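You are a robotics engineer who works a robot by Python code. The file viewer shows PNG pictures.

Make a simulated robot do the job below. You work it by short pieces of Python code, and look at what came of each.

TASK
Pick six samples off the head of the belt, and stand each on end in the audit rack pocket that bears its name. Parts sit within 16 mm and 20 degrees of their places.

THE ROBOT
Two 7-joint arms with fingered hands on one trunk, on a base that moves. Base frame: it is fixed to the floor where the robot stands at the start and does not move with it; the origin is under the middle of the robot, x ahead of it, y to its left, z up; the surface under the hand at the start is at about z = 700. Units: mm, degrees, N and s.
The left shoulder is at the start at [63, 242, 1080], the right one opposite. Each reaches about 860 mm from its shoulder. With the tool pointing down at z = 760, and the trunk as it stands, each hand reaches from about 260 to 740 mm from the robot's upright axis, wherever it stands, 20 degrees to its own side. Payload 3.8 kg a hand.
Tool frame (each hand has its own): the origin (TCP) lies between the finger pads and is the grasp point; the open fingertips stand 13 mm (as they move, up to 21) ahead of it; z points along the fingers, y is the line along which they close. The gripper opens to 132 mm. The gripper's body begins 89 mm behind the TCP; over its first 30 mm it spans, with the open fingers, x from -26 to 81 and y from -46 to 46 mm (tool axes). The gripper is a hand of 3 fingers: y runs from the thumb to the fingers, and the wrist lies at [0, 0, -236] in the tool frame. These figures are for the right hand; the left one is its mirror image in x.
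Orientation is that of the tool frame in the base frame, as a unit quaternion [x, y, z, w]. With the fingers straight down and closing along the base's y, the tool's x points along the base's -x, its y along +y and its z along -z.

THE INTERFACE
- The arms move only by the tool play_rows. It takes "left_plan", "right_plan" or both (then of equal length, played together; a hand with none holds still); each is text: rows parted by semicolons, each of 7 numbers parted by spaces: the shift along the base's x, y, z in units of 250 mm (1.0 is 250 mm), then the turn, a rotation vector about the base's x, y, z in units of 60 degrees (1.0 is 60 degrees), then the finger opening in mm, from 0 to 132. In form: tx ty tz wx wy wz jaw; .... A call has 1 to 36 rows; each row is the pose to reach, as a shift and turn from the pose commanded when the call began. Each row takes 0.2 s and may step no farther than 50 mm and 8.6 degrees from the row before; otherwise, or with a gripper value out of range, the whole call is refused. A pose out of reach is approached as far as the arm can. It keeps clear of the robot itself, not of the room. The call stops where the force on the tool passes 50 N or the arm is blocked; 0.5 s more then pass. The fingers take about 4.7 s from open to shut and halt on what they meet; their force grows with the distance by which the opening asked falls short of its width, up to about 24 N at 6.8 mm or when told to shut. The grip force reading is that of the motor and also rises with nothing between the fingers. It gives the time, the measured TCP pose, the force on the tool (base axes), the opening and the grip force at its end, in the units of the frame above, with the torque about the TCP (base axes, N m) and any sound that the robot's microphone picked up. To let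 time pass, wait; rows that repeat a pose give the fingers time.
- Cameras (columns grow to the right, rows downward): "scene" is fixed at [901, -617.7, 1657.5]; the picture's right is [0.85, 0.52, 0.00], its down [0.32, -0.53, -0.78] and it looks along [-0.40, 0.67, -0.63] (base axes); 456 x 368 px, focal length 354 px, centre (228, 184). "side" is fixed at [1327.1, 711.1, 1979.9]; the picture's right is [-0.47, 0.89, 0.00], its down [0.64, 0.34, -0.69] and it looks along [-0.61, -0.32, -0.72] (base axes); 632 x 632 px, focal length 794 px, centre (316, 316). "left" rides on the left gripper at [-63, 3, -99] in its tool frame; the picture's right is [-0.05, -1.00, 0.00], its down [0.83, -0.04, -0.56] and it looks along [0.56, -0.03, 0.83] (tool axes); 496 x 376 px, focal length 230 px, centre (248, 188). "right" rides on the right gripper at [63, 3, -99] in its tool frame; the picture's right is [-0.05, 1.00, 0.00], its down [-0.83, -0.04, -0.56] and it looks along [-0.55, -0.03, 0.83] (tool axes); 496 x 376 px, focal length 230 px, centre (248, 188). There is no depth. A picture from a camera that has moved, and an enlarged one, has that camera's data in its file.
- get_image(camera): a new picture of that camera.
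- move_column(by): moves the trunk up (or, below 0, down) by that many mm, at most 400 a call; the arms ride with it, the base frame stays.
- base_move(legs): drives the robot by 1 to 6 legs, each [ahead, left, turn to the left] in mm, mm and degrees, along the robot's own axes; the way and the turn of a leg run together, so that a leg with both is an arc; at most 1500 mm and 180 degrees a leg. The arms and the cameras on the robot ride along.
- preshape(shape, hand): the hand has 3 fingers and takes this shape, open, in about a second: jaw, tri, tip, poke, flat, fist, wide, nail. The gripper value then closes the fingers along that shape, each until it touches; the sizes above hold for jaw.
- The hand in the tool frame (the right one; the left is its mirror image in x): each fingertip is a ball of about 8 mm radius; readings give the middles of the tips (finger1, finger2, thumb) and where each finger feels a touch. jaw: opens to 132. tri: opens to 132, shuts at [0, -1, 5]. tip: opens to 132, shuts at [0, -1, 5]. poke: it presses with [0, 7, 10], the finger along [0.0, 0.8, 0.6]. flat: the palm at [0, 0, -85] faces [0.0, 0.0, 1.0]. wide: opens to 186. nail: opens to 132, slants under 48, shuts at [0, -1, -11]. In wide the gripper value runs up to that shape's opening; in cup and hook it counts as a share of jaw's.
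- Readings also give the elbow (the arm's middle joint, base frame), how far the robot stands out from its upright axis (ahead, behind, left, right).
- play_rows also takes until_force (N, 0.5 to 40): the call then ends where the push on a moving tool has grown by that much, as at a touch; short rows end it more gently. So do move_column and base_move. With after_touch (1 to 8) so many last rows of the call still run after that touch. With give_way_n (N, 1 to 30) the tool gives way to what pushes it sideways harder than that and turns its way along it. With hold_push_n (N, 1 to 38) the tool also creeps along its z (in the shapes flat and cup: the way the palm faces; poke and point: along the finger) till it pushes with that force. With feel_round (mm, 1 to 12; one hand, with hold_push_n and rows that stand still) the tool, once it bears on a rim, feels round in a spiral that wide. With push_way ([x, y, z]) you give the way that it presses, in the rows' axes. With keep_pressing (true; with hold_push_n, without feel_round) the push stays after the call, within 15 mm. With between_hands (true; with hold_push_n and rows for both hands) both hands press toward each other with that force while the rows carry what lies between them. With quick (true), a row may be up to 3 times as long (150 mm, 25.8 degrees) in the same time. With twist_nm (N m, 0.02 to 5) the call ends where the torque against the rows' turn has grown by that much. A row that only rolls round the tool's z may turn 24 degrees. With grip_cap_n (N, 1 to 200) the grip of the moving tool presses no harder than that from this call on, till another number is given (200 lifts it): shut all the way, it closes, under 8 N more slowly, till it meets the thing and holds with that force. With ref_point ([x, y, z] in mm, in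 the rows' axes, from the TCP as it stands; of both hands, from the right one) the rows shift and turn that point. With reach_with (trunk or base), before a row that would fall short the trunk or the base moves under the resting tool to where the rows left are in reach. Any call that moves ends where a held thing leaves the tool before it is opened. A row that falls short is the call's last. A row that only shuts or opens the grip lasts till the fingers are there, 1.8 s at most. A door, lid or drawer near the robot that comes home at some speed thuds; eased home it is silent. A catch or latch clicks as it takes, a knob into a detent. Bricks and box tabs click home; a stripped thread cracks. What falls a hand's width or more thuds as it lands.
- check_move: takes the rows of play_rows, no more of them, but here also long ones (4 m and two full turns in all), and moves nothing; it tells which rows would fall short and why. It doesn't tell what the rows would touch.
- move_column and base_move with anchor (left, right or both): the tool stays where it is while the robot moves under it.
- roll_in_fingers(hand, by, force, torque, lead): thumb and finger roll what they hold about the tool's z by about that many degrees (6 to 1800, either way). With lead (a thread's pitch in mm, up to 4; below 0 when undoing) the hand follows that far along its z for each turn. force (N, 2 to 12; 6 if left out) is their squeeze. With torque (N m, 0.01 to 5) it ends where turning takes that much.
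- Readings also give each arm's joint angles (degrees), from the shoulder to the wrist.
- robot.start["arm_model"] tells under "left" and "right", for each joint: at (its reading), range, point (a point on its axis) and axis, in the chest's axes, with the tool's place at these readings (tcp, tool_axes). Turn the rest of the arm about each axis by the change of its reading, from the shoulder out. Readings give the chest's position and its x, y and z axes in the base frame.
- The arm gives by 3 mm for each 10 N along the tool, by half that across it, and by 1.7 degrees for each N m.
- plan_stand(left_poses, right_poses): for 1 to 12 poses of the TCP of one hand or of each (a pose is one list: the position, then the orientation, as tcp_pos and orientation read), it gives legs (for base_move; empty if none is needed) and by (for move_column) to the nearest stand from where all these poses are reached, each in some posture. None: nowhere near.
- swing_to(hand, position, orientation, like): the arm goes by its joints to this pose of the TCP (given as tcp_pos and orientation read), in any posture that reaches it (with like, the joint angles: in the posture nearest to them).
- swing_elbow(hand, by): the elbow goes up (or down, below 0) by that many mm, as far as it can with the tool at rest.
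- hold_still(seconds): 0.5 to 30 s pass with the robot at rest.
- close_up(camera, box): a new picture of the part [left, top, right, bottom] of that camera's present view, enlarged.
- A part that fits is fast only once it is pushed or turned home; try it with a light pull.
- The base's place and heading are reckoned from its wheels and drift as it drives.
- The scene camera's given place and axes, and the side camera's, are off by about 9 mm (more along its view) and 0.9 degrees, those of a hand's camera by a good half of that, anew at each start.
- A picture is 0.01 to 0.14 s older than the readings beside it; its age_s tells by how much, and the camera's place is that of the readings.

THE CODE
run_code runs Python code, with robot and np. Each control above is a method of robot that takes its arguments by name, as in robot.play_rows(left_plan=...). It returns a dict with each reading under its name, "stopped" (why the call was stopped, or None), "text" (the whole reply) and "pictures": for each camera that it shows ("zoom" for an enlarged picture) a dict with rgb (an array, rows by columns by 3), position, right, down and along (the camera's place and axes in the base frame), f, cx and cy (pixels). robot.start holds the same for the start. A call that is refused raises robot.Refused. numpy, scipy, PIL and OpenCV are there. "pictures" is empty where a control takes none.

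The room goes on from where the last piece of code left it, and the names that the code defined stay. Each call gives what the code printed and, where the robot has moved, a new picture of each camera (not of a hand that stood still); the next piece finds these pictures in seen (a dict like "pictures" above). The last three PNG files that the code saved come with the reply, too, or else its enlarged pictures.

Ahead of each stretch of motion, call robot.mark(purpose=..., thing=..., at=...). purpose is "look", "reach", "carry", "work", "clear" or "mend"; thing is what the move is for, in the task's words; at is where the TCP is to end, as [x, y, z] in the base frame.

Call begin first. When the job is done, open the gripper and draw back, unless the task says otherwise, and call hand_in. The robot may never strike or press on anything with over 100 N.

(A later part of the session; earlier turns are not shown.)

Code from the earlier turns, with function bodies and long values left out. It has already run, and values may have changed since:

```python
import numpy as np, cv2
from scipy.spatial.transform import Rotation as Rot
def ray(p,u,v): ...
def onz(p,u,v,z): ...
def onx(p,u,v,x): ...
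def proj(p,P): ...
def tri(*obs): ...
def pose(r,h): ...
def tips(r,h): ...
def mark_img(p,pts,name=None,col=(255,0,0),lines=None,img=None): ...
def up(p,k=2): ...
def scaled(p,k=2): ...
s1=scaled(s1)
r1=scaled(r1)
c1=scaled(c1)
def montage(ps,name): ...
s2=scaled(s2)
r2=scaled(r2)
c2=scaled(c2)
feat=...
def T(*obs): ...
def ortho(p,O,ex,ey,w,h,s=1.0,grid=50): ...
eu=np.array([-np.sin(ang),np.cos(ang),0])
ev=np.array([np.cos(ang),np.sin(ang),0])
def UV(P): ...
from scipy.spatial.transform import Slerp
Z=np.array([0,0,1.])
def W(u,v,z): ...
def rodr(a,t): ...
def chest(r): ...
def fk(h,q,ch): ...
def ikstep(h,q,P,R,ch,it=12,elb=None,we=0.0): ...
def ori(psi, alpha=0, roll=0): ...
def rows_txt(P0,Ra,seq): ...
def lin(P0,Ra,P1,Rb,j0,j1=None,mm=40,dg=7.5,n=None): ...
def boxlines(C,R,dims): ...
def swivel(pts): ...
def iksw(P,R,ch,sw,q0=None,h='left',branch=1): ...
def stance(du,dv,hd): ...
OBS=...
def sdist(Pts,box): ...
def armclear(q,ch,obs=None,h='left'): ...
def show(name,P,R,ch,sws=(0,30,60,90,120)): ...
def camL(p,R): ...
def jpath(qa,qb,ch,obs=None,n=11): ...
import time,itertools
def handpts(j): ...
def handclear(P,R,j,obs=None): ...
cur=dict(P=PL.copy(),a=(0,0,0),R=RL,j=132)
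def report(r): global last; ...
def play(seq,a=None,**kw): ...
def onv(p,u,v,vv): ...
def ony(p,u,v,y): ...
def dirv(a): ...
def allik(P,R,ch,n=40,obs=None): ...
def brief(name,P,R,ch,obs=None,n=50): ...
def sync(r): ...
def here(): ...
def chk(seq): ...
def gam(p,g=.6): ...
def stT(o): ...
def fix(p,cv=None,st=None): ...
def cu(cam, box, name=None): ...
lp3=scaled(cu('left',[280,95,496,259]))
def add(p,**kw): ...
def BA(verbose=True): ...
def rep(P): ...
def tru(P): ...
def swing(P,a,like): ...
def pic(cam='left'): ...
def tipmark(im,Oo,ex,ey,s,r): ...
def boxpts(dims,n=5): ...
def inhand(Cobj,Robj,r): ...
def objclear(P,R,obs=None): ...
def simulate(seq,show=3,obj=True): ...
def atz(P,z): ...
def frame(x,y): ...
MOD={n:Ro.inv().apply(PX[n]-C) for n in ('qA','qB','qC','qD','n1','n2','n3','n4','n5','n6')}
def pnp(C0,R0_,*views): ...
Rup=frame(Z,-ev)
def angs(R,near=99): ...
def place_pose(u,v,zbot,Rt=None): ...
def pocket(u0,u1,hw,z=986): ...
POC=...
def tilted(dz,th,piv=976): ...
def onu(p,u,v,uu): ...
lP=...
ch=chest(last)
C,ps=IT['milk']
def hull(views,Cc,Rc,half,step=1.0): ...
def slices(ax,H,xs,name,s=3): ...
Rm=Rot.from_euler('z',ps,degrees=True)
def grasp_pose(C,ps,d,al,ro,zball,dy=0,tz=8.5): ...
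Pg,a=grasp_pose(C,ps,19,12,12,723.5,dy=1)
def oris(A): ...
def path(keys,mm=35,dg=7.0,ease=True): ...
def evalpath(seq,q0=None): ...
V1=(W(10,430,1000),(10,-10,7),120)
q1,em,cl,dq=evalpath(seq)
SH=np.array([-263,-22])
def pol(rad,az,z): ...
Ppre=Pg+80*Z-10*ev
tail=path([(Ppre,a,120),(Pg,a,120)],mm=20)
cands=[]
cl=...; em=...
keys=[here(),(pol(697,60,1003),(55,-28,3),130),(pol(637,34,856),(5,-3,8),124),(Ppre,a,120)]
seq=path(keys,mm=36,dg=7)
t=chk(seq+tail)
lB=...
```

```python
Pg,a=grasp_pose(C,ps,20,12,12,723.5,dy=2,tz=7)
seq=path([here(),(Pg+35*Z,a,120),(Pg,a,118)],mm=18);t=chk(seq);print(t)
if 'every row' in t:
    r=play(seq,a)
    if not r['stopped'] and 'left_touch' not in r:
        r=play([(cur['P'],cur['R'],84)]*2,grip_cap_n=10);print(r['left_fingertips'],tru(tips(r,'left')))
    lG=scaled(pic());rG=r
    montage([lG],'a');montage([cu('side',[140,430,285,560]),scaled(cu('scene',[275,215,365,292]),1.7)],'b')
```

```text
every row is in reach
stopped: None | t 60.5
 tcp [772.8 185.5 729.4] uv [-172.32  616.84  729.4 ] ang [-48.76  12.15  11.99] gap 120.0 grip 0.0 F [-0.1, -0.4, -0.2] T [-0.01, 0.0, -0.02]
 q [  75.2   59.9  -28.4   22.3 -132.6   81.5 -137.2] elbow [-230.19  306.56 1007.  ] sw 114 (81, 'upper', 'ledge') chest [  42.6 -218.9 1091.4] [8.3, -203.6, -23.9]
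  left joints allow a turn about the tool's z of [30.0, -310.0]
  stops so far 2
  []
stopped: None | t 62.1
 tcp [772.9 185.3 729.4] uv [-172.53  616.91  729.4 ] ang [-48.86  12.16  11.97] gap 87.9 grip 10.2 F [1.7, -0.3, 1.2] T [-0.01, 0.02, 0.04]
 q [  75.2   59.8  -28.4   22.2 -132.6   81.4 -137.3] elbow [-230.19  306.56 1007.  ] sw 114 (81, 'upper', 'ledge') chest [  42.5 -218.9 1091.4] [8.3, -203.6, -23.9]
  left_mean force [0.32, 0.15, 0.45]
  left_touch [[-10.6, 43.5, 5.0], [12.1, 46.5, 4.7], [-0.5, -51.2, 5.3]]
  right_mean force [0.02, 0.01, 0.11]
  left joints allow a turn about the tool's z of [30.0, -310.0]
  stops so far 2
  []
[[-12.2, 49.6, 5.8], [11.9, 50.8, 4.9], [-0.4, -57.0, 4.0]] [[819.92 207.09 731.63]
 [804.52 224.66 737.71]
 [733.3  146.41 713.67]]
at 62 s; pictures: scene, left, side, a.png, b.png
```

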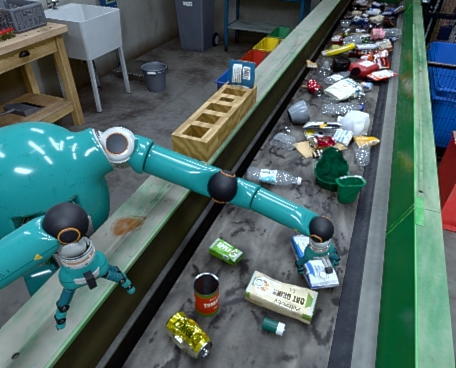

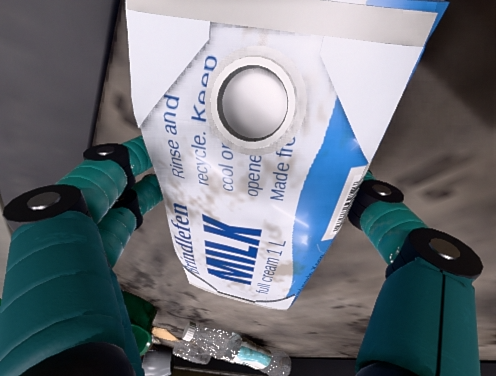

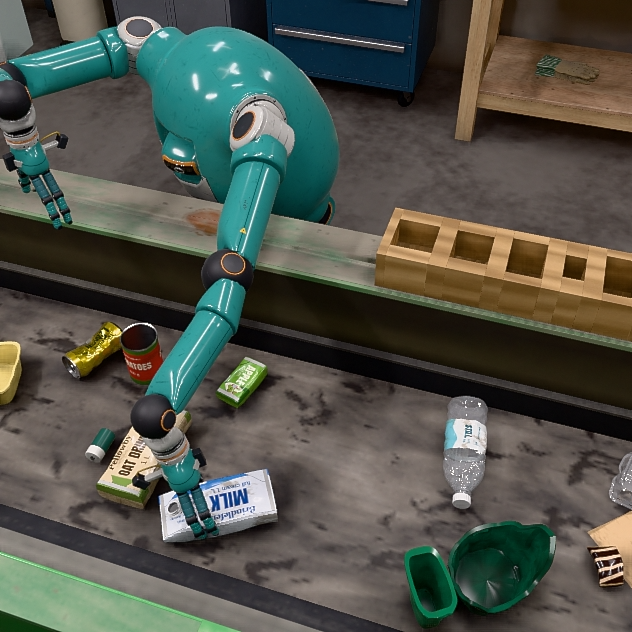

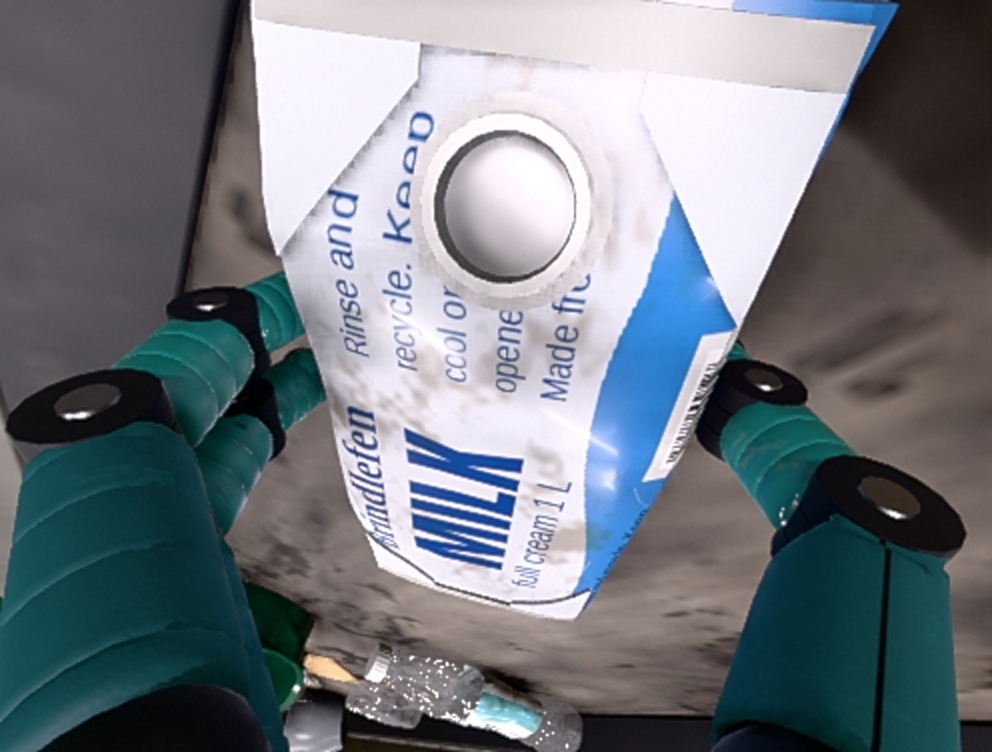

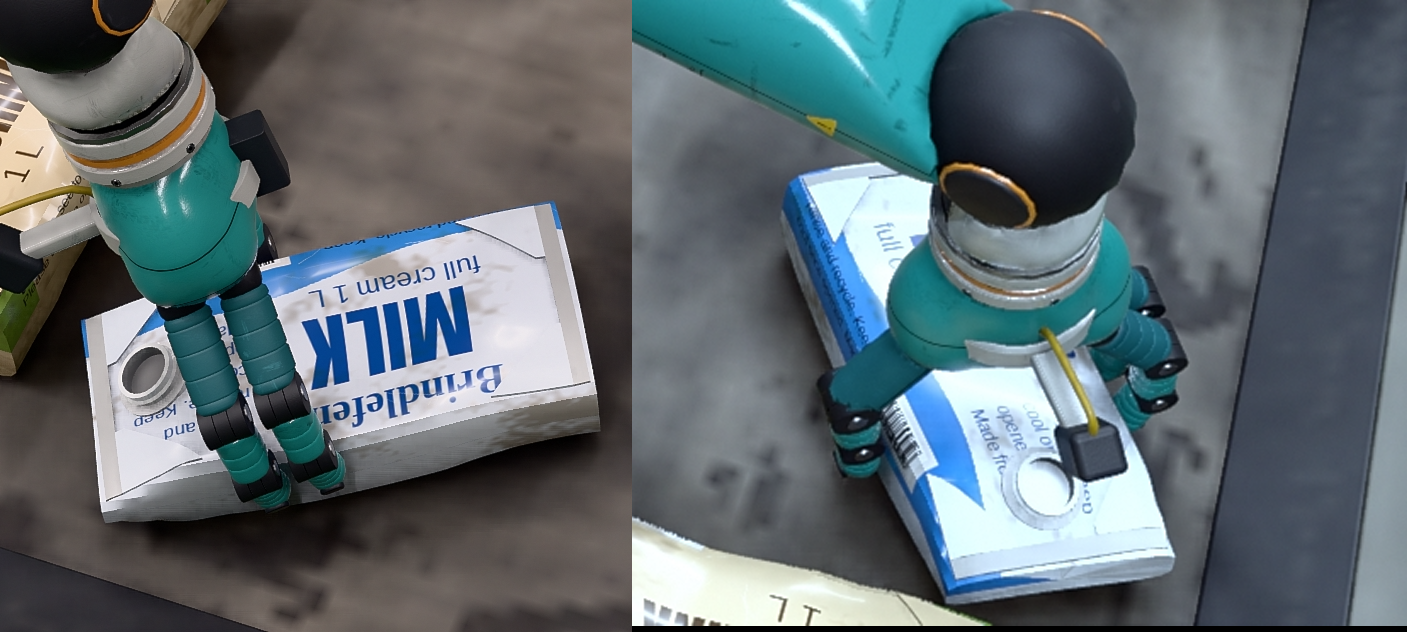

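```python
robot.mark(purpose='carry',thing='milk carton',at=list(rep(W(440,70,1026)).round()))
P0=cur['P'].copy()
r=play([(P0+z*Z-z*.12*ev,cur['R'],80) for z in (4,12,25,42,60,72)]);print(r['left_fingertips'])
lH=scaled(pic());sH=cu('side',[150,410,295,555]);cH=scaled(cu('scene',[280,205,370,282]),1.7)
montage([lH],'a');montage([sH,cH],'b')
```

```text
stopped: None | t 63.7
 tcp [761.6 184.6 801.8] uv [-171.45  605.64  801.8 ] ang [-48.86  12.05  12.02] gap 87.7 grip 10.6 F [0.1, -0.3, -0.5] T [-0.05, 0.01, -0.01]
 q [  69.5   68.1  -21.9   42.7 -131.6   94.8 -131.5] elbow [-179.9   298.43 1021.7 ] sw 114 (87, 'upper', 'ledge') chest [  42.6 -217.6 1091. ] [8.3, -203.6, -23.9]
  left_touch [[-11.7, 43.2, 5.2], [12.1, 44.3, 4.8], [-0.3, -51.7, 6.3]]
  left joints allow a turn about the tool's z of [40.0, -310.0]
  stops so far 2
  []
[[-12.2, 49.6, 5.8], [11.9, 50.8, 4.9], [-0.4, -57.0, 4.0]]
at 64 s; pictures: scene, left, side, a.png, b.png
```

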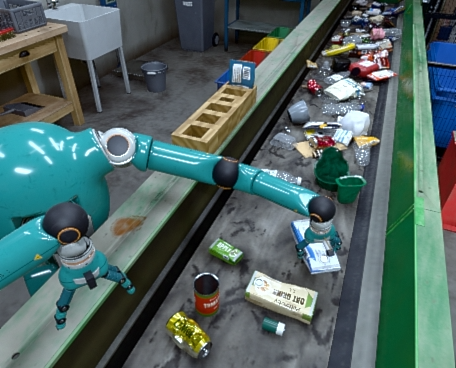

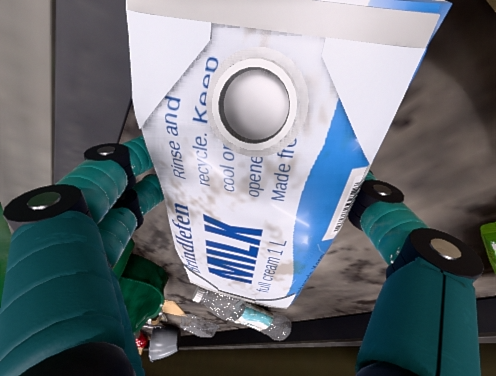

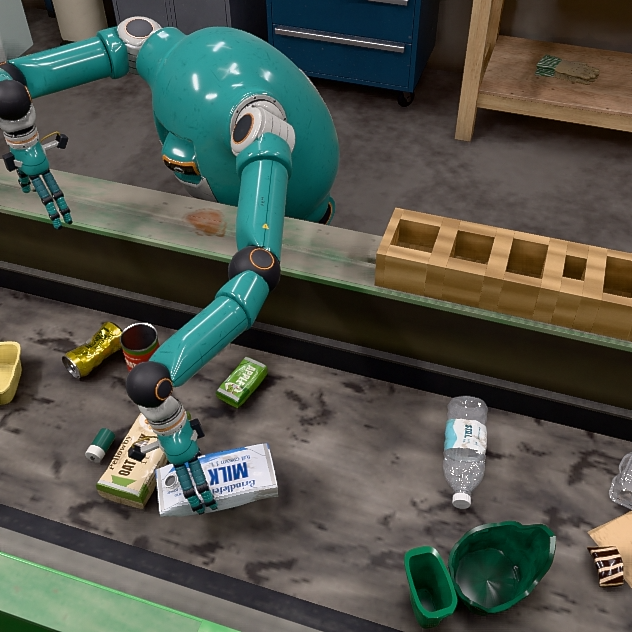

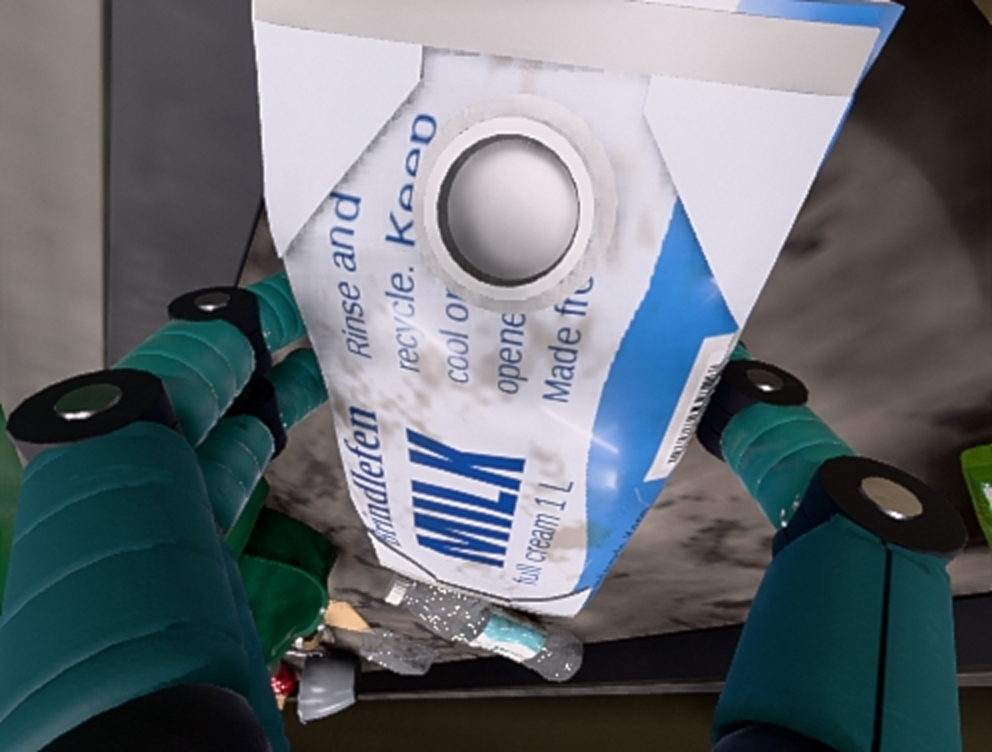

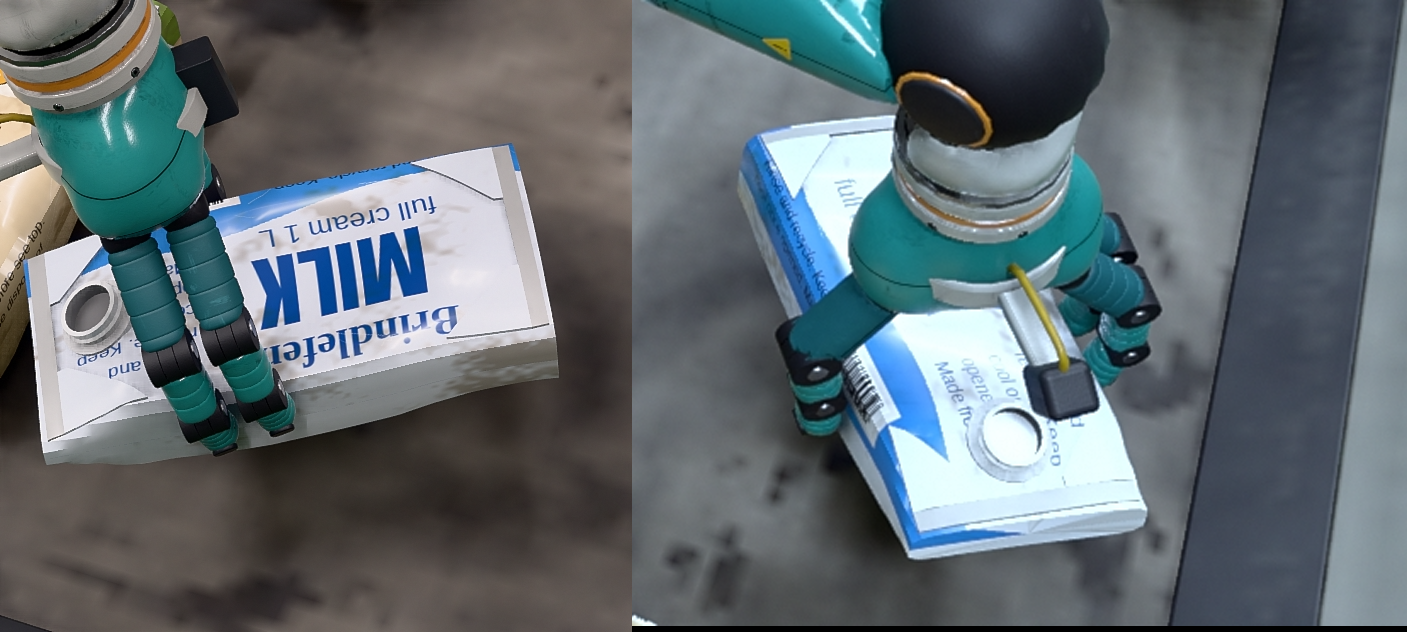

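```python
for n,ob in dict(mK=[(s1,778,769),(c1,548,211),(r1,818,510),(lB,536,262)],mKt=[(s1,794,865),(c1,607,205),(lB,453,246),(r1,861,548)],mM=[(s1,1001,722),(c1,505,106),(lp3,773,222),(lB,517,389)],mM2=[(s1,1016,810),(c1,562,101),(lp3,825,165),(lB,453,376)],mcap=feat['milkcap']+[(lB,529,38)]).items():
    X,e=T(*ob);MOD[n]=Rm.inv().apply(X-C);print(n,MOD[n],e)
vh=(lH,dict(mK=(525,458),mM=(503,569),mM2=(415,548),mcap=(510,201),mG1=(904,6),mKt=(407,428)))
vs_=(sH,dict(mK=(252,260),mM=(419,226),mM2=(428,287),mcap=(88,303),mG1=(24,262),mG2=(43,452),mKt=(264,329),mB2=(555,336)))
vc=(cH,dict(mcap=(380,433),mG1=(279,548),mG2=(514,514)))
for vs in ((vh,),(vs_,vc),(vh,vs_,vc)):
    Cn,Rn=pnp(C+72*Z,Rm,*vs);c_,R_=inhand(Cn,Rn,r);print(Cn,Rn.as_euler('ZYX',degrees=True),c_)
held=dict(c=c_,R=R_,dims=np.array([200,96,54]))
Ph,ah=place_pose(444,72.5,1004);Pd,ad=place_pose(444,72.5,906);print(UV(Ph),np.round(ah))
tail=path([(Ph,ah,80),(Pd,ad,80)],mm=25)
for r2_,z2,r1_,z1 in ((637,880,690,1060),(630,900,680,1090),(620,920,660,1100)):
    keys=[here(),(pol(r2_,34,z2),(5,-8,8),80),(pol(r1_,62,z1),(65,-45,3),80),(Ph+22*Z-25*eu+70*ev,(ah[0]-8,ah[1]+5,ah[2]),80),(Ph,ah,80)]
    seq=path(keys,mm=30,dg=6.2);print(len(seq),evalpath(seq),evalpath(seq+tail),min(objclear(P,R) for P,R,j in seq),min(handclear(*s) for s in seq),chk(seq) if len(seq)<=36 else '')
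```

```text
mK [11.34 -9.64 22.84] [1.3, 1.2, 0.6, 1.3]
mKt [10.9  21.86 21.41] [0.8, 1.6, 1.1, 1.6]
mM [-55.6   -8.54  24.31] [0.8, 0.4, 0.3, 1.0]
mM2 [-54.41  21.41  24.64] [0.7, 0.3, 0.8, 1.0]
mcap [75.5   0.37 25.77] [0.5, 0.9, 0.5, 1.5]
pnp rms 0.42
[746.91 196.   799.05] [-49.63   0.6    1.02] [21.08 -3.62  6.59]
pnp rms 1.2
[745.47 195.91 796.85] [-49.52  -0.5    2.14] [21.54 -5.2   8.64]
pnp rms 1.09
[746.19 196.53 798.57] [-49.91   0.45   1.53] [21.85 -3.91  7.19]
[ 443.45   66.36 1126.78] [110. -78.  -1.]
34 (array([ -57.74,   42.71,   85.72,   84.1 , -164.  ,   74.78,  -15.52]), np.float64(0.0), 33, 11) (array([ -63.41,   43.81,   64.26,   85.63, -164.  ,   69.46,    8.44]), np.float64(0.0), 18, 11) (17, 'rack') (51, 'penne') every row is in reach
34 (array([ -57.74,   42.71,   85.72,   84.1 , -164.  ,   74.78,  -15.52]), np.float64(0.0), 21, 11) (array([ -63.41,   43.81,   64.26,   85.63, -164.  ,   69.46,    8.44]), np.float64(0.0), 18, 11) (17, 'rack') (51, 'penne') every row is in reach
34 (array([ -57.74,   42.71,   85.72,   84.1 , -164.  ,   74.78,  -15.52]), np.float64(0.0), 1, 12) (array([ -63.41,   43.81,   64.26,   85.63, -164.  ,   69.46,    8.44]), np.float64(0.0), 1, 12) (17, 'rack') (51, 'penne') every row is in reach
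at 64 s; pictures: scene, side
```

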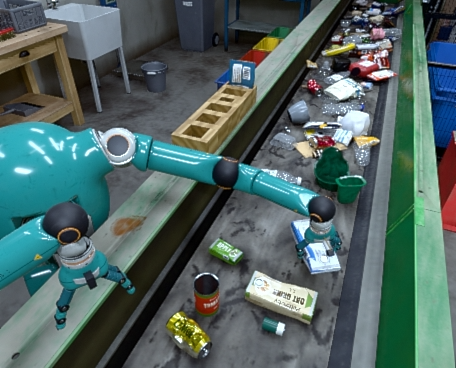

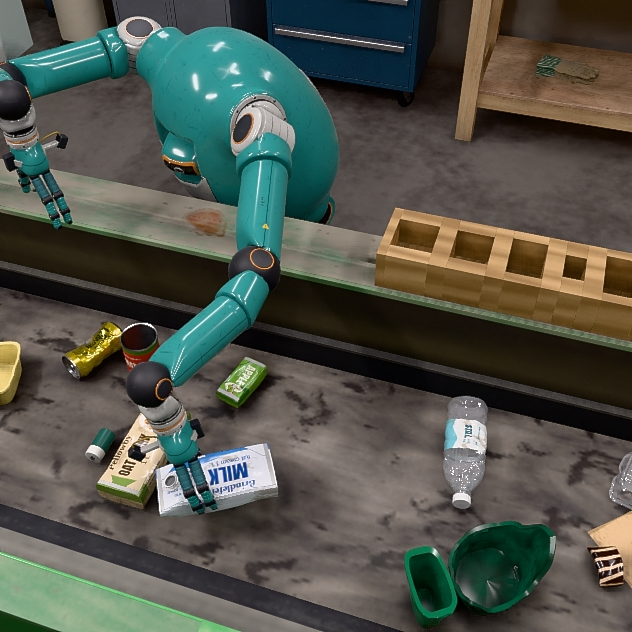

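```python
best=None
for r2_,z2,a2,r1_,z1,a1 in itertools.product((625,640),(910,950),(-5,),(690,720),(1070,1100),(-32,-42)):
    keys=[here(),(pol(r2_,34,z2),(5,a2,8),80),(pol(r1_,62,z1),(65,a1,3),80),(Ph+22*Z-22*eu+75*ev,(ah[0]-10,ah[1]+9,ah[2]),80),(Ph,ah,80)]
    seq=path(keys,mm=30,dg=6.2);q,em,cl,dq=evalpath(seq)
    if em<.5 and dq<20 and len(seq)<=36 and (best is None or cl>best[0]): best=(cl,seq,(r2_,z2,a2,r1_,z1,a1),dq)
seq=best[1];t=chk(seq);print(best[0],best[2:],t);simulate(seq)
if 'every row' in t and best[0]>45 and min(objclear(P,R) for P,R,j in seq)[0]>=15:
    r=play(seq,ah)
    lH3=scaled(pic());cH=scaled(cu('scene',[185,38,285,119]));sH=cu('side',[500,160,632,310])
    montage([mark_img(fix(lH3),[],lines=pocket(*POC['milk']))],'a');montage([cH,sH],'b')
```

```text
51 ((640, 910, -5, 720, 1070, -42), 11) every row is in reach
0 [-158.  603.  807.] [  68   70  -21   43 -131   95 -130] 0 el [-171.  296. 1024.] (88, 'upper', 'ledge') (341, 'skirt') (284, 'skirt')
3 [-77. 579. 836.] [  60   78  -13   43 -124   97 -123] 0 el [-122.  278. 1043.] (96, 'upper', 'ledge') (333, 'skirt') (247, 'skirt')
6 [  1. 551. 868.] [  46   86   -2   42 -116   96 -116] 0 el [ -77.  250. 1066.] (85, 'upper', 'rack') (324, 'skirt') (220, 'skirt')
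9 [ 77. 517. 901.] [  22   93   16   40 -106   93 -109] 0 el [ -37.  214. 1093.] (67, 'upper', 'rack') (307, 'rack') (202, 'skirt')
12 [151. 481. 937.] [  -6   93   46   38 -105   91 -104] 0 el [  -8.  178. 1110.] (64, 'upper', 'rack') (266, 'rack') (190, 'skirt')
15 [224. 445. 972.] [ -21   90   70   35 -112   89 -101] 0 el [  11.  150. 1119.] (67, 'upper', 'rack') (231, 'rack') (170, 'ledge')
18 [ 294.  403. 1009.] [ -32   86   88   34 -119   84  -96] 0 el [  28.  119. 1127.] (74, 'upper', 'rack') (200, 'rack') (139, 'rack')
21 [ 353.  350. 1049.] [ -40   77   98   43 -125   80  -84] 0 el [  49.   69. 1122.] (67, 'upper', 'rack') (156, 'rack') (101, 'rack')
24 [ 384.  285. 1089.] [ -44   66  102   61 -135   80  -65] 0 el [  63.    7. 1105.] (53, 'upper', 'rack') (121, 'rack') (57, 'rack')
27 [ 402.  215. 1130.] [ -46   58  103   74 -147   81  -49] 0 el [  65.  -39. 1094.] (52, 'upper', 'rack') (92, 'penne') (30, 'rack')
30 [ 423.  134. 1148.] [ -47   50  100   82 -161   81  -37] 0 el [  61.  -79. 1079.] (55, 'upper', 'rack') (86, 'penne') (35, 'rack')
33 [ 443.   66. 1127.] [ -58   43   86   84 -164   75  -16] 0 el [  49. -132. 1111.] (102, 'fore', 'rack') (51, 'penne') (17, 'rack')
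min obj (17, 'rack')
min hand (51, 'penne')
stopped: None | t 70.9
 tcp [ 133.4  709.6 1125.8] uv [ 445.36   67.3  1125.8 ] ang [109.24 -78.01  -1.35] gap 87.5 grip 9.7 F [-0.2, -0.1, 0.3] T [-0.01, 0.05, 0.0]
 q [ -57.7   42.8   85.8   83.7 -163.8   74.3  -15.5] elbow [  49.57 -132.07 1112.7 ] sw 99 (101, 'upper', 'rack') chest [  42.9 -217.7 1090.5] [8.4, -203.6, -23.9]
  left_touch [[-10.7, 44.6, 5.0], [12.1, 45.0, 4.0], [0.0, -50.7, 5.7]]
  left joints allow a turn about the tool's z of [160.0, -190.0]
  stops so far 2
  []
at 71 s; pictures: scene, left, side, a.png, b.png
```

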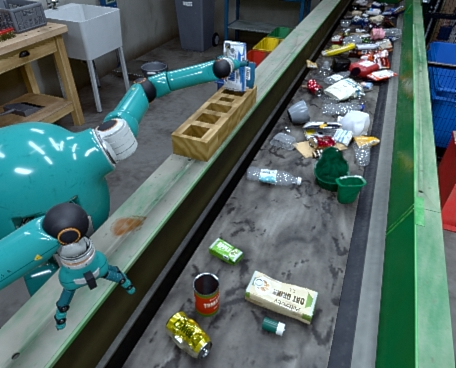

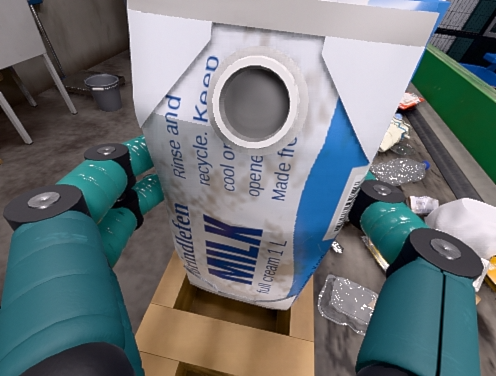

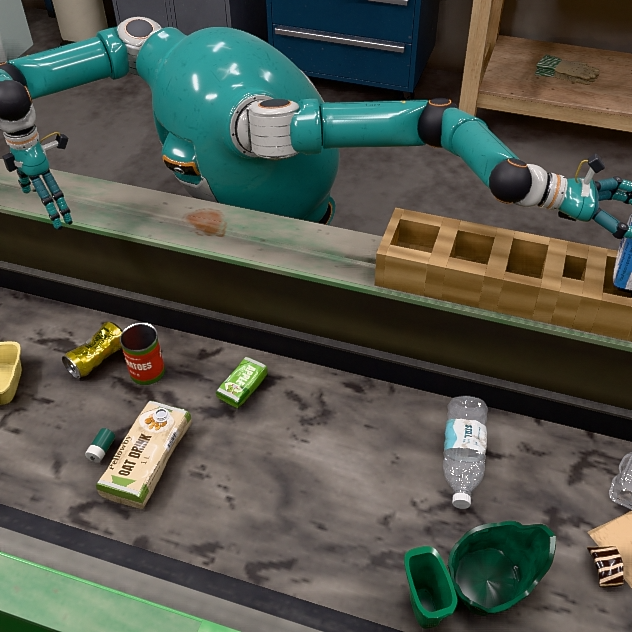

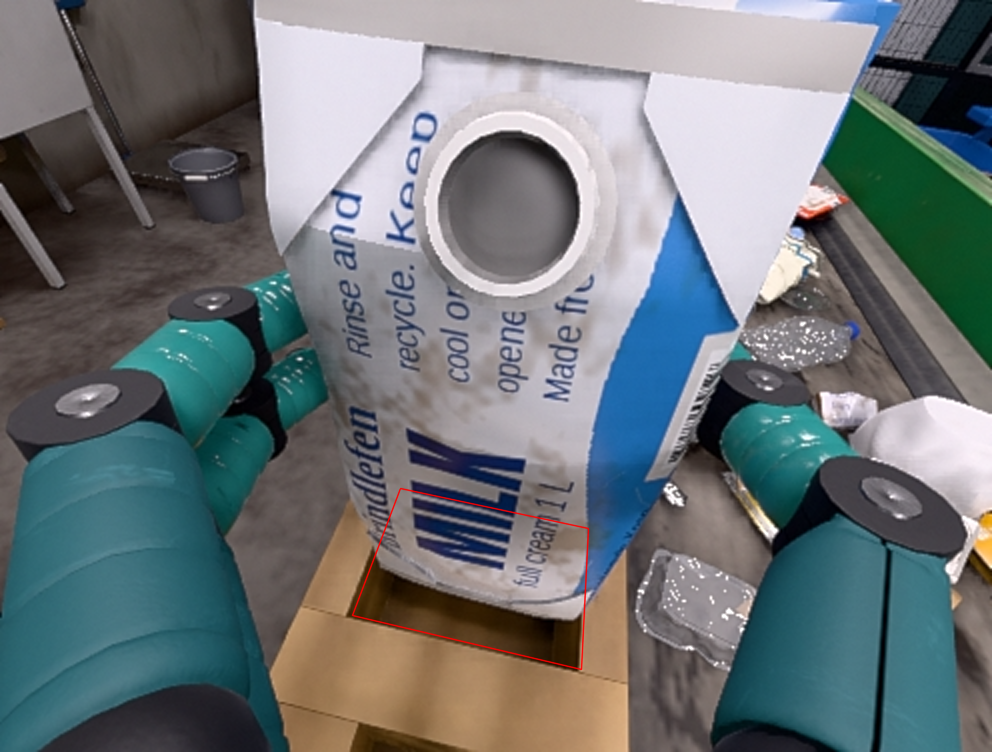

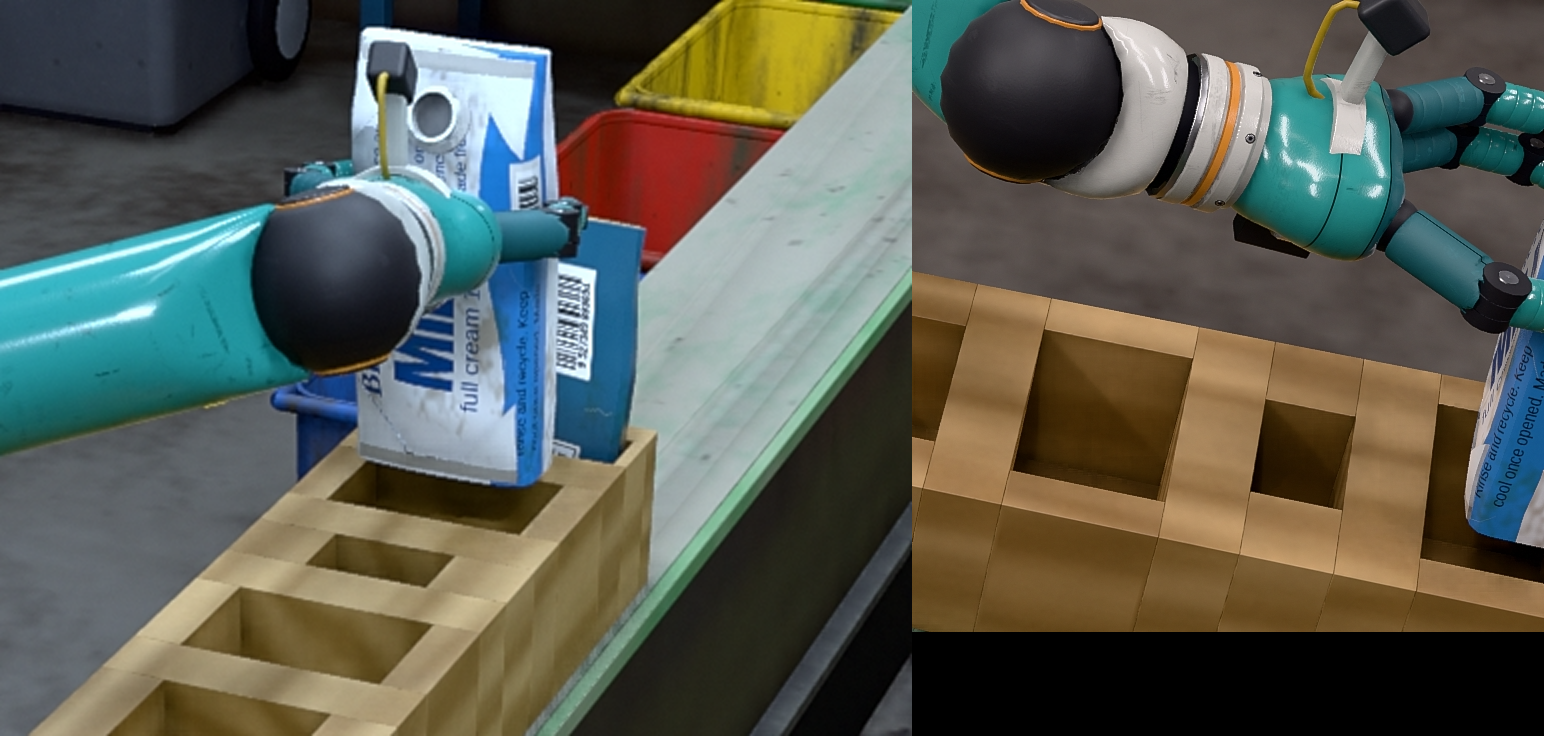

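```python
vh=(lH3,dict(mK=(525,459),mM=(503,571),mM2=(415,549),mcap=(511,198),mG1=(900,2),mKt=(408,428)))
vc=(cH,dict(mcap=(432,118),mG1=(551,52),mG2=(360,30),mM=(445,396),mM2=(393,378)))
for vs in ((vh,),(vh,vc)):
    Cn,Rn=pnp(W(444,73,1104),Rup,*vs);print(UV(Cn),np.degrees((Rn*Rup.inv()).as_rotvec()),'bottom',UV(Cn+Rn.apply([-100,0,-1])))
print([UV(onz(fix(lH3),*x,986)) for x in ((345,615),(579,667))])
print('bottom edge',[UV(onz(fix(lH3),*x,1004)) for x in ((381,567),(480,606),(574,619))],[UV(onz(fix(cH),*x,1004)) for x in ((360,458),(440,477),(530,487),(548,472))],[UV(onz(fix(sH),*x,1004)) for x in ((553,505),(565,533),(630,545))])
print([UV(onz(fix(cH),*x,986)) for x in ((327,497),(520,533),(563,485))],[UV(onz(fix(sH),*x,986)) for x in ((510,557),(526,405))])
```

```text
pnp rms 0.48
[ 444.2    73.01 1106.4 ] [-0.64 -0.88 -0.95] bottom [ 443.84   74.35 1006.41]
pnp rms 1.66
[ 444.84   73.75 1104.6 ] [-0.76 -0.89 -2.19] bottom [ 444.26   75.09 1004.6 ]
[array([410.44,  18.54, 986.  ]), array([411.73, 123.49, 986.  ])]
bottom edge [array([ 427.68,   30.65, 1004.  ]), array([ 421.14,   76.77, 1004.  ]), array([ 424.49,  116.75, 1004.  ])] [array([ 424.35,   34.64, 1004.  ]), array([ 419.07,   79.41, 1004.  ]), array([ 425.75,  124.03, 1004.  ]), array([ 446.04,  125.96, 1004.  ])] [array([ 423.87,  107.9 , 1004.  ]), array([ 429.77,  123.89, 1004.  ]), array([ 455.88,  123.23, 1004.  ])]
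[array([412.62,  21.83, 986.  ]), array([411.77, 124.72, 986.  ]), array([473.53, 124.71, 986.  ])] [array([411.88, 125.24, 986.  ]), array([411.28,  24.41, 986.  ])]
at 71 s; pictures: none, as the robot has not moved
```

```python
def insert(P1,R1,depth,j,uf=2.5,first=10):
    P0,Ra=cur['P'].copy(),cur['R'];sl_=Slerp([0,1],Rot.concatenate([Ra,R1]))
    zs=np.r_[np.arange(4,depth-9,4.8),depth-np.array([7,4,2,0])]
    seq=[(P0+(P1-P0)*min(1,z/first)-z*Z,sl_(min(1,z/first)),j) for z in zs];t=chk(seq);print(t)
    if 'every row' not in t: return None
    r=play(seq,angs(R1),until_force=uf)
    if r['stopped']: cur['P']=atz(P1,r['left_tcp_pos'][2])
    return r
r=insert(cur['P']-1.6*ev,Rot.from_rotvec(np.radians(.6)*eu)*cur['R'],102,80)
montage([scaled(cu('scene',[185,45,285,126])),cu('side',[500,180,632,330])],'a')
```

```text
every row is in reach
stopped: stopped in row 22 (left hand): the force on the tool changed by as much as was asked; the commanded pose now lies on the row's line, as far along as the tool got | t 75.9
 tcp [ 131.9  707.1 1030.1] uv [ 443.12   65.42 1030.1 ] ang [109.36 -78.15  -0.84] gap 87.7 grip 10.1 F [-0.1, 0.0, 1.0] T [0.0, 0.04, -0.02]
 q [ -63.9   43.9   64.    85.6 -163.8   69.2    8.5] elbow [  45.08 -132.48 1132.1 ] sw 77 (19, 'wrist', 'rack') chest [  41.7 -217.1 1092. ] [8.3, -203.6, -23.9]
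  left_touch [[-11.2, 43.4, 4.6], [12.0, 45.0, 4.0], [0.4, -50.7, 6.1]]
  left joints allow a turn about the tool's z of [180.0, -160.0]
  stops so far 2
  stopped in row 22 (left hand) the force on the tool changed by as much as was asked; the commanded pose now lies on the row's line, as far along as the tool got
  []
at 76 s; pictures: scene, left, side, a.png
```

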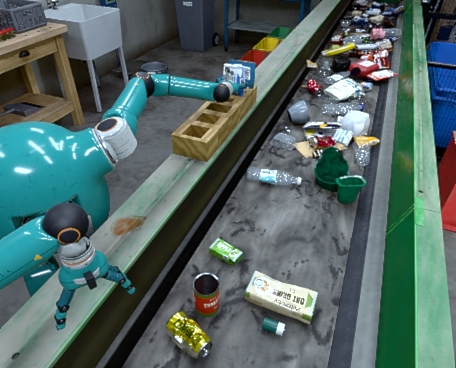

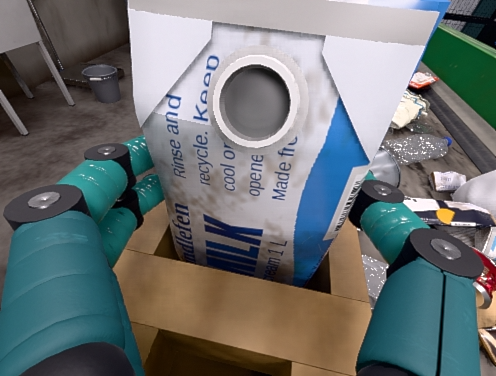

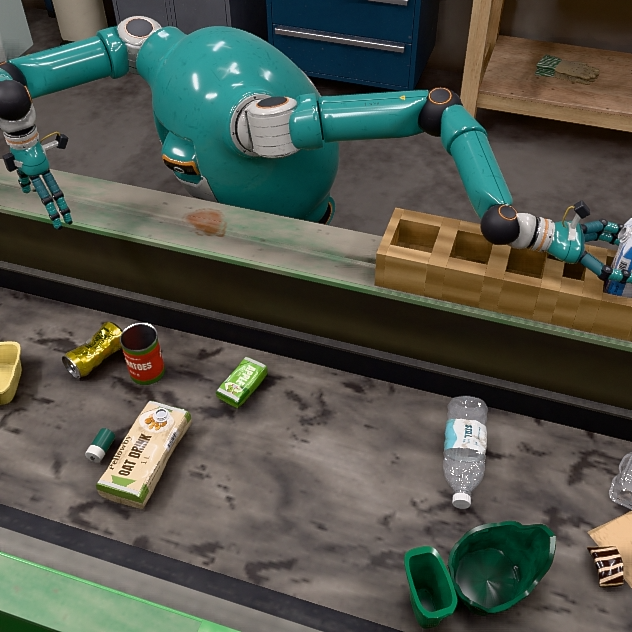

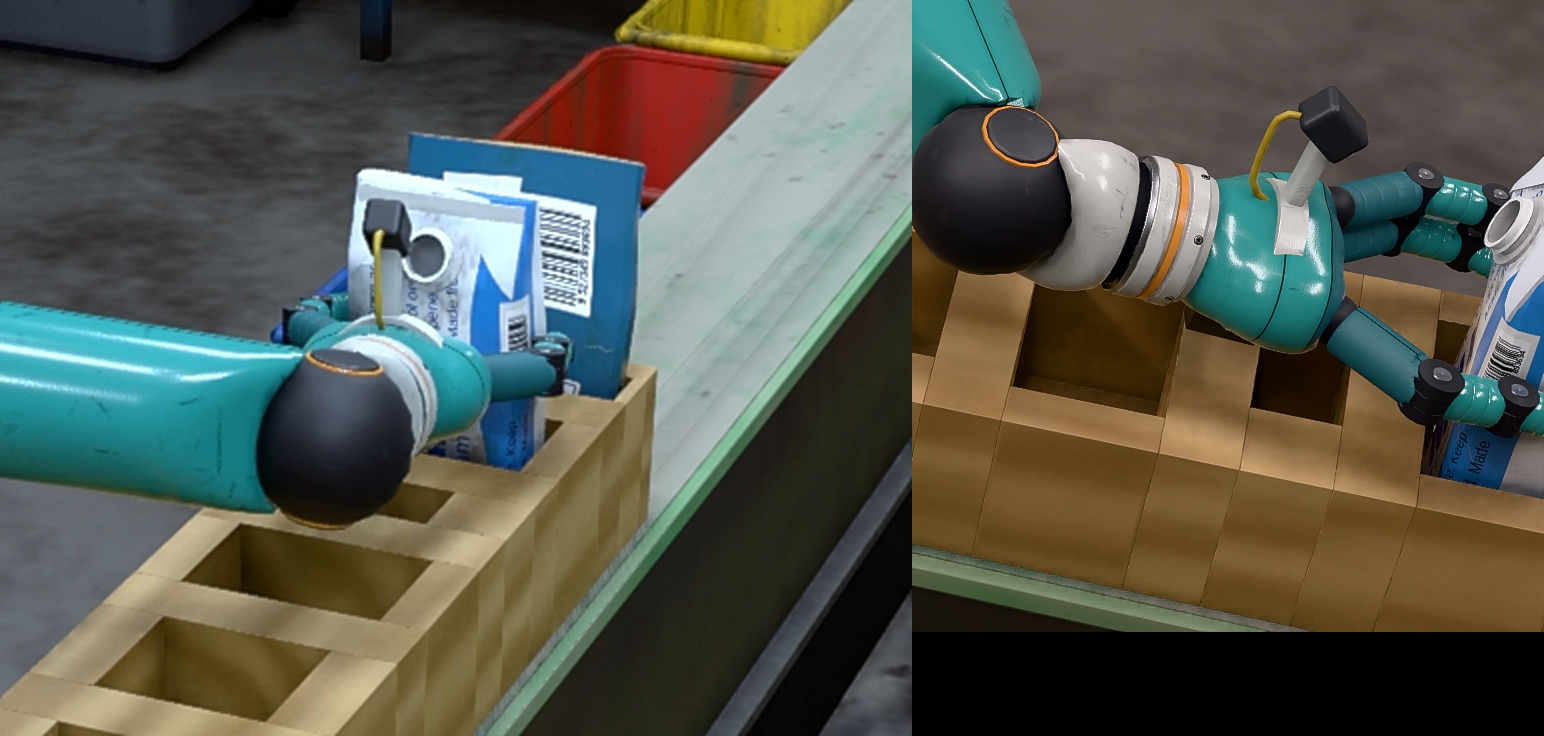

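```python
OBS['milk']=((408,478),(22,124),(986,1112))
print('P4 floor',UV(onv(fix(lP),389,648,41)),UV(onv(fix(lP),510,646,104)),UV(onu(fix(lP),450,568,377)),'P5',UV(onu(fix(lP),455,416,476.5)))
Ca=np.array([483.2,83.8,716]);psa=-3.9;Ra_=Rot.from_euler('z',psa,degrees=True)
for n,ob in dict(aNR=[(s2,312,283),(c2,104,527),(r2,119,198)],aNL=[(s2,461,349),(c2,188,436),(r2,301,202)],aFR=feat['ap2'],aFL=[(s2,252,618),(c2,431,579),(r2,212,559)],straw=feat['straw']).items():
    X,e=T(*ob);MOD[n]=Ra_.inv().apply(X-Ca);print(n,MOD[n],e)
av=[(s2,[(312,281),(390,305),(465,348),(476,362),(481,405),(430,475),(350,575),(250,675),(170,640),(90,587),(81,553),(140,482),(185,425),(250,355)]),
(c2,[(187,434),(260,470),(340,518),(395,552),(432,578),(438,590),(437,625),(400,670),(350,713),(290,688),(200,645),(92,578),(91,535),(135,485)]),
(r2,[(90,185),(200,186),(306,193),(280,310),(245,440),(212,562),(140,566),(50,560),(58,450),(72,320)]),
(lp3,[(191,592),(250,568),(320,548),(380,541),(392,555),(401,635),(320,668),(220,693),(200,660)])]
ax,H=hull(av,Ca,Ra_,(60,36,24));slices(ax,H,(-48,-35,-15,0,16,28,40,48),'a',s=4)
Pg,a=grasp_pose(Ca,psa,28,22,0,714.5,dy=1,tz=5);Ppre=Pg+65*Z
k0=(cur['P'].copy(),cur['a'],116)
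k1=(cur['P']-62*cur['R'].apply(Z)+12*Z,(cur['a'][0]-2,-72,0),116)
k2=(W(300,130,1100),(92,-52,0),105)
seqA=[(cur['P'].copy(),cur['R'],116)]+path([k0,k1,k2],mm=25)
seqB=path([k2,(W(20,340,1010),(40,-5,0),85),(Ppre+90*Z+35*eu,(a[0]+6,20,0),80),(Ppre,a,80)],mm=38)
tail=path([(Ppre,a,80),(Pg,a,80)],mm=25)
print(len(seqA),len(seqB),chk(seqA+seqB));simulate(seqA+seqB+tail,obj=False)
```

```text
P4 floor [340.41  41.   931.01] [339.19 104.   914.14] [377.    71.12 939.19] P5 [476.5   70.57 909.79]
aNR [-49.97 -24.57  16.03] [0.2, 0.4, 0.2]
aNL [-50.    24.57  18.03] [0.2, 0.3, 0.4]
aFR [ 50.55 -25.02  12.81] [0.2, 0.2, 0.0]
aFL [50.49 24.81 11.12] [0.9, 0.6, 0.4]
straw [24.84 -0.14 14.83] [0.4, 0.7, 0.7]
-48 y -31.0 31.0 z -16.0 24.0
-35 y -30.0 32.0 z -16.0 24.0
-15 y -31.0 32.0 z -16.0 24.0
0 y -30.0 31.0 z -16.0 24.0
16 y -30.0 31.0 z -16.0 24.0
28 y -29.0 30.0 z -16.0 24.0
40 y -29.0 30.0 z -16.0 24.0
48 y -28.0 29.0 z -16.0 19.0
x -53.0 58.0
10 21 every row is in reach
0 [ 443.   65. 1030.] [ -64   44   64   86 -164   70    8] 0 el [  47. -134. 1133.] (8, 'wrist', 'milk') (-5, 'milk') 
3 [ 393.   73. 1050.] [ -66   39   72   98 -157   77    2] 0 el [  37. -159. 1142.] (47, 'wrist', 'rack') (4, 'milk') 
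6 [ 338.   98. 1078.] [ -66   37   85  106 -143   84  -11] 0 el [  31. -172. 1145.] (89, 'wrist', 'rack') (54, 'milk') 
9 [ 300.  130. 1100.] [ -66   38   96  105 -126   87  -24] 0 el [  33. -165. 1153.] (126, 'wrist', 'rack') (80, 'milk') 
12 [ 240.  201. 1090.] [ -66   47  100  103 -112   91  -29] 0 el [  47. -122. 1164.] (127, 'upper', 'rack') (82, 'rack') 
15 [ 159.  275. 1066.] [-64  58 100  98 -98  96 -36] 0 el [  57.  -60. 1170.] (112, 'upper', 'rack') (96, 'rack') 
18 [  73.  326. 1033.] [-62  69  97  94 -87  99 -42] 0 el [  56.    3. 1170.] (105, 'upper', 'rack') (132, 'rack') 
21 [-16. 343. 994.] [-59  78  90  94 -78 101 -48] 0 el [  46.   57. 1169.] (106, 'upper', 'rack') (153, 'rack') 
24 [-112.  345.  945.] [-59  91  81  97 -69  98 -52] 0 el [  18.  120. 1174.] (114, 'upper', 'rack') (169, 'ledge') 
27 [-197.  343.  872.] [-62 107  70  96 -64  89 -57] 0 el [ -38.  192. 1179.] (132, 'upper', 'rack') (148, 'skirt') 
30 [-230.  343.  784.] [-66 120  60  92 -61  74 -62] 0 el [ -90.  236. 1167.] (141, 'upper', 'ledge') (113, 'skirt') 
33 [-230.  343.  730.] [-66 127  48  88 -55  63 -67] 0 el [-123.  256. 1158.] (129, 'wrist', 'skirt') (113, 'skirt') 
34 [-230.  343.  719.] [-66 129  45  87 -53  61 -68] 0 el [-132.  261. 1155.] (127, 'wrist', 'skirt') (113, 'skirt') 
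min hand (-5, 'milk')
at 76 s; pictures: scene, side, a.png
```

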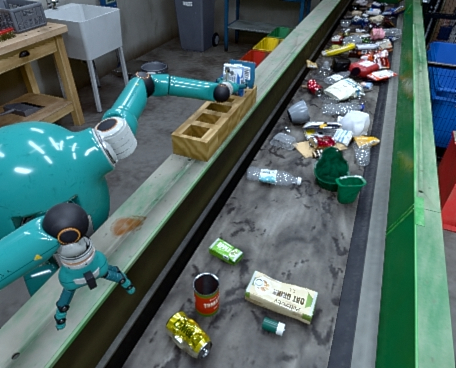

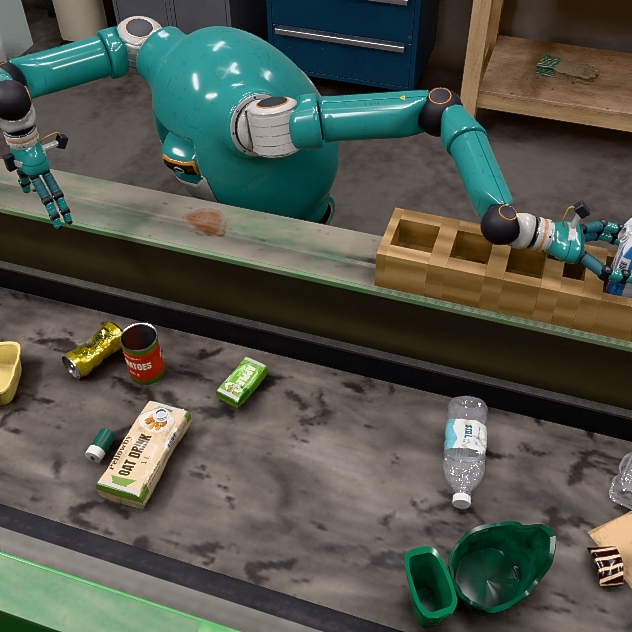

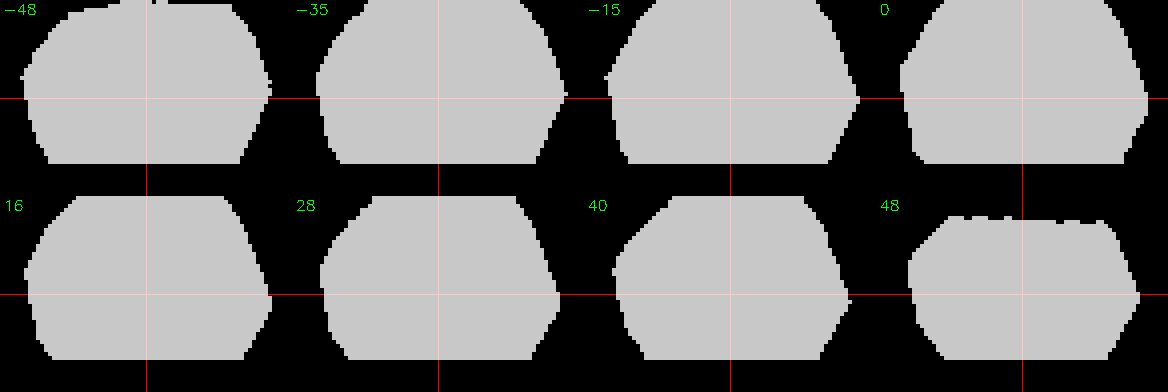

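```python
k1=(cur['P']-60*eu+4*ev+24*Z,(cur['a'][0]-3,-72,0),118)
k0=(k0[0],k0[1],118)
seqA=[(cur['P'].copy(),cur['R'],118)]+path([k0,k1,k2],mm=25)
t=chk(seqA+seqB+tail);print(t)
if 'every row' in t:
    robot.mark(purpose='clear',thing='milk carton',at=list(k2[0].round()))
    r=play(seqA,k2[1]);lP2=scaled(pic())
    if not r['stopped']:
        robot.mark(purpose='reach',thing='apple juice',at=list(Pg.round()))
        r=play(seqB,a);print(r['left_fingertips'])
        lB=scaled(pic());tp=tru(Pg+ori(*a).apply(np.array(r['left_fingertips'])));print(tp)
        montage([mark_img(fix(lB),[Ca+Ra_.apply(MOD[n]) for n in ('aNR','aNL','aFR','aFL','straw')]+list(tp),lines=boxlines(Ca,Ra_,(102,55,18)))],'b')
    montage([mark_img(fix(lP2),[],lines=pocket(*POC['apple'])+pocket(*POC['oat']))],'a')
```

```text
every row is in reach
stopped: None | t 79.5
 tcp [ 219.2  577.3 1100.3] uv [ 301.26  131.34 1100.3 ] ang [ 91.74 -51.86   0.06] gap 105.5 grip 0.0 F [-0.1, -0.4, 0.2] T [-0.02, 0.0, 0.03]
 q [ -56.5   40.1  100.6  104.5 -132.4   94.6  -31.2] elbow [  42.95 -148.41 1106.1 ] sw 109 (107, 'upper', 'rack') chest [  41.7 -217.9 1090.5] [8.3, -203.6, -23.9]
  left joints allow a turn about the tool's z of [140.0, -230.0]
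  stops so far 2
  []
stopped: None | t 84.2
 tcp [510.5  86.9 785.4] uv [-228.67  342.34  785.4 ] ang [-4.05 22.14 -0.21] gap 80.9 grip 0.1 F [0.1, -0.2, 0.1] T [-0.01, 0.01, 0.0]
 q [-49.1 122.1  39.4  93.1 -56.1  70.7 -65. ] elbow [-101.3   238.79 1180.  ] sw 48 (133, 'upper', 'ledge') chest [  41.6 -217.9 1090.6] [8.3, -203.6, -23.9]
  left joints allow a turn about the tool's z of [110.0, -260.0]
  stops so far 2
  []
[[-11.8, 47.6, 4.4], [11.6, 48.2, 5.4], [0.4, -48.8, 4.3]]
[[525.58 129.62 710.64]
 [503.6  131.72 718.47]
 [507.78  34.21 715.3 ]]
at 84 s; pictures: scene, left, side, b.png, a.png
```

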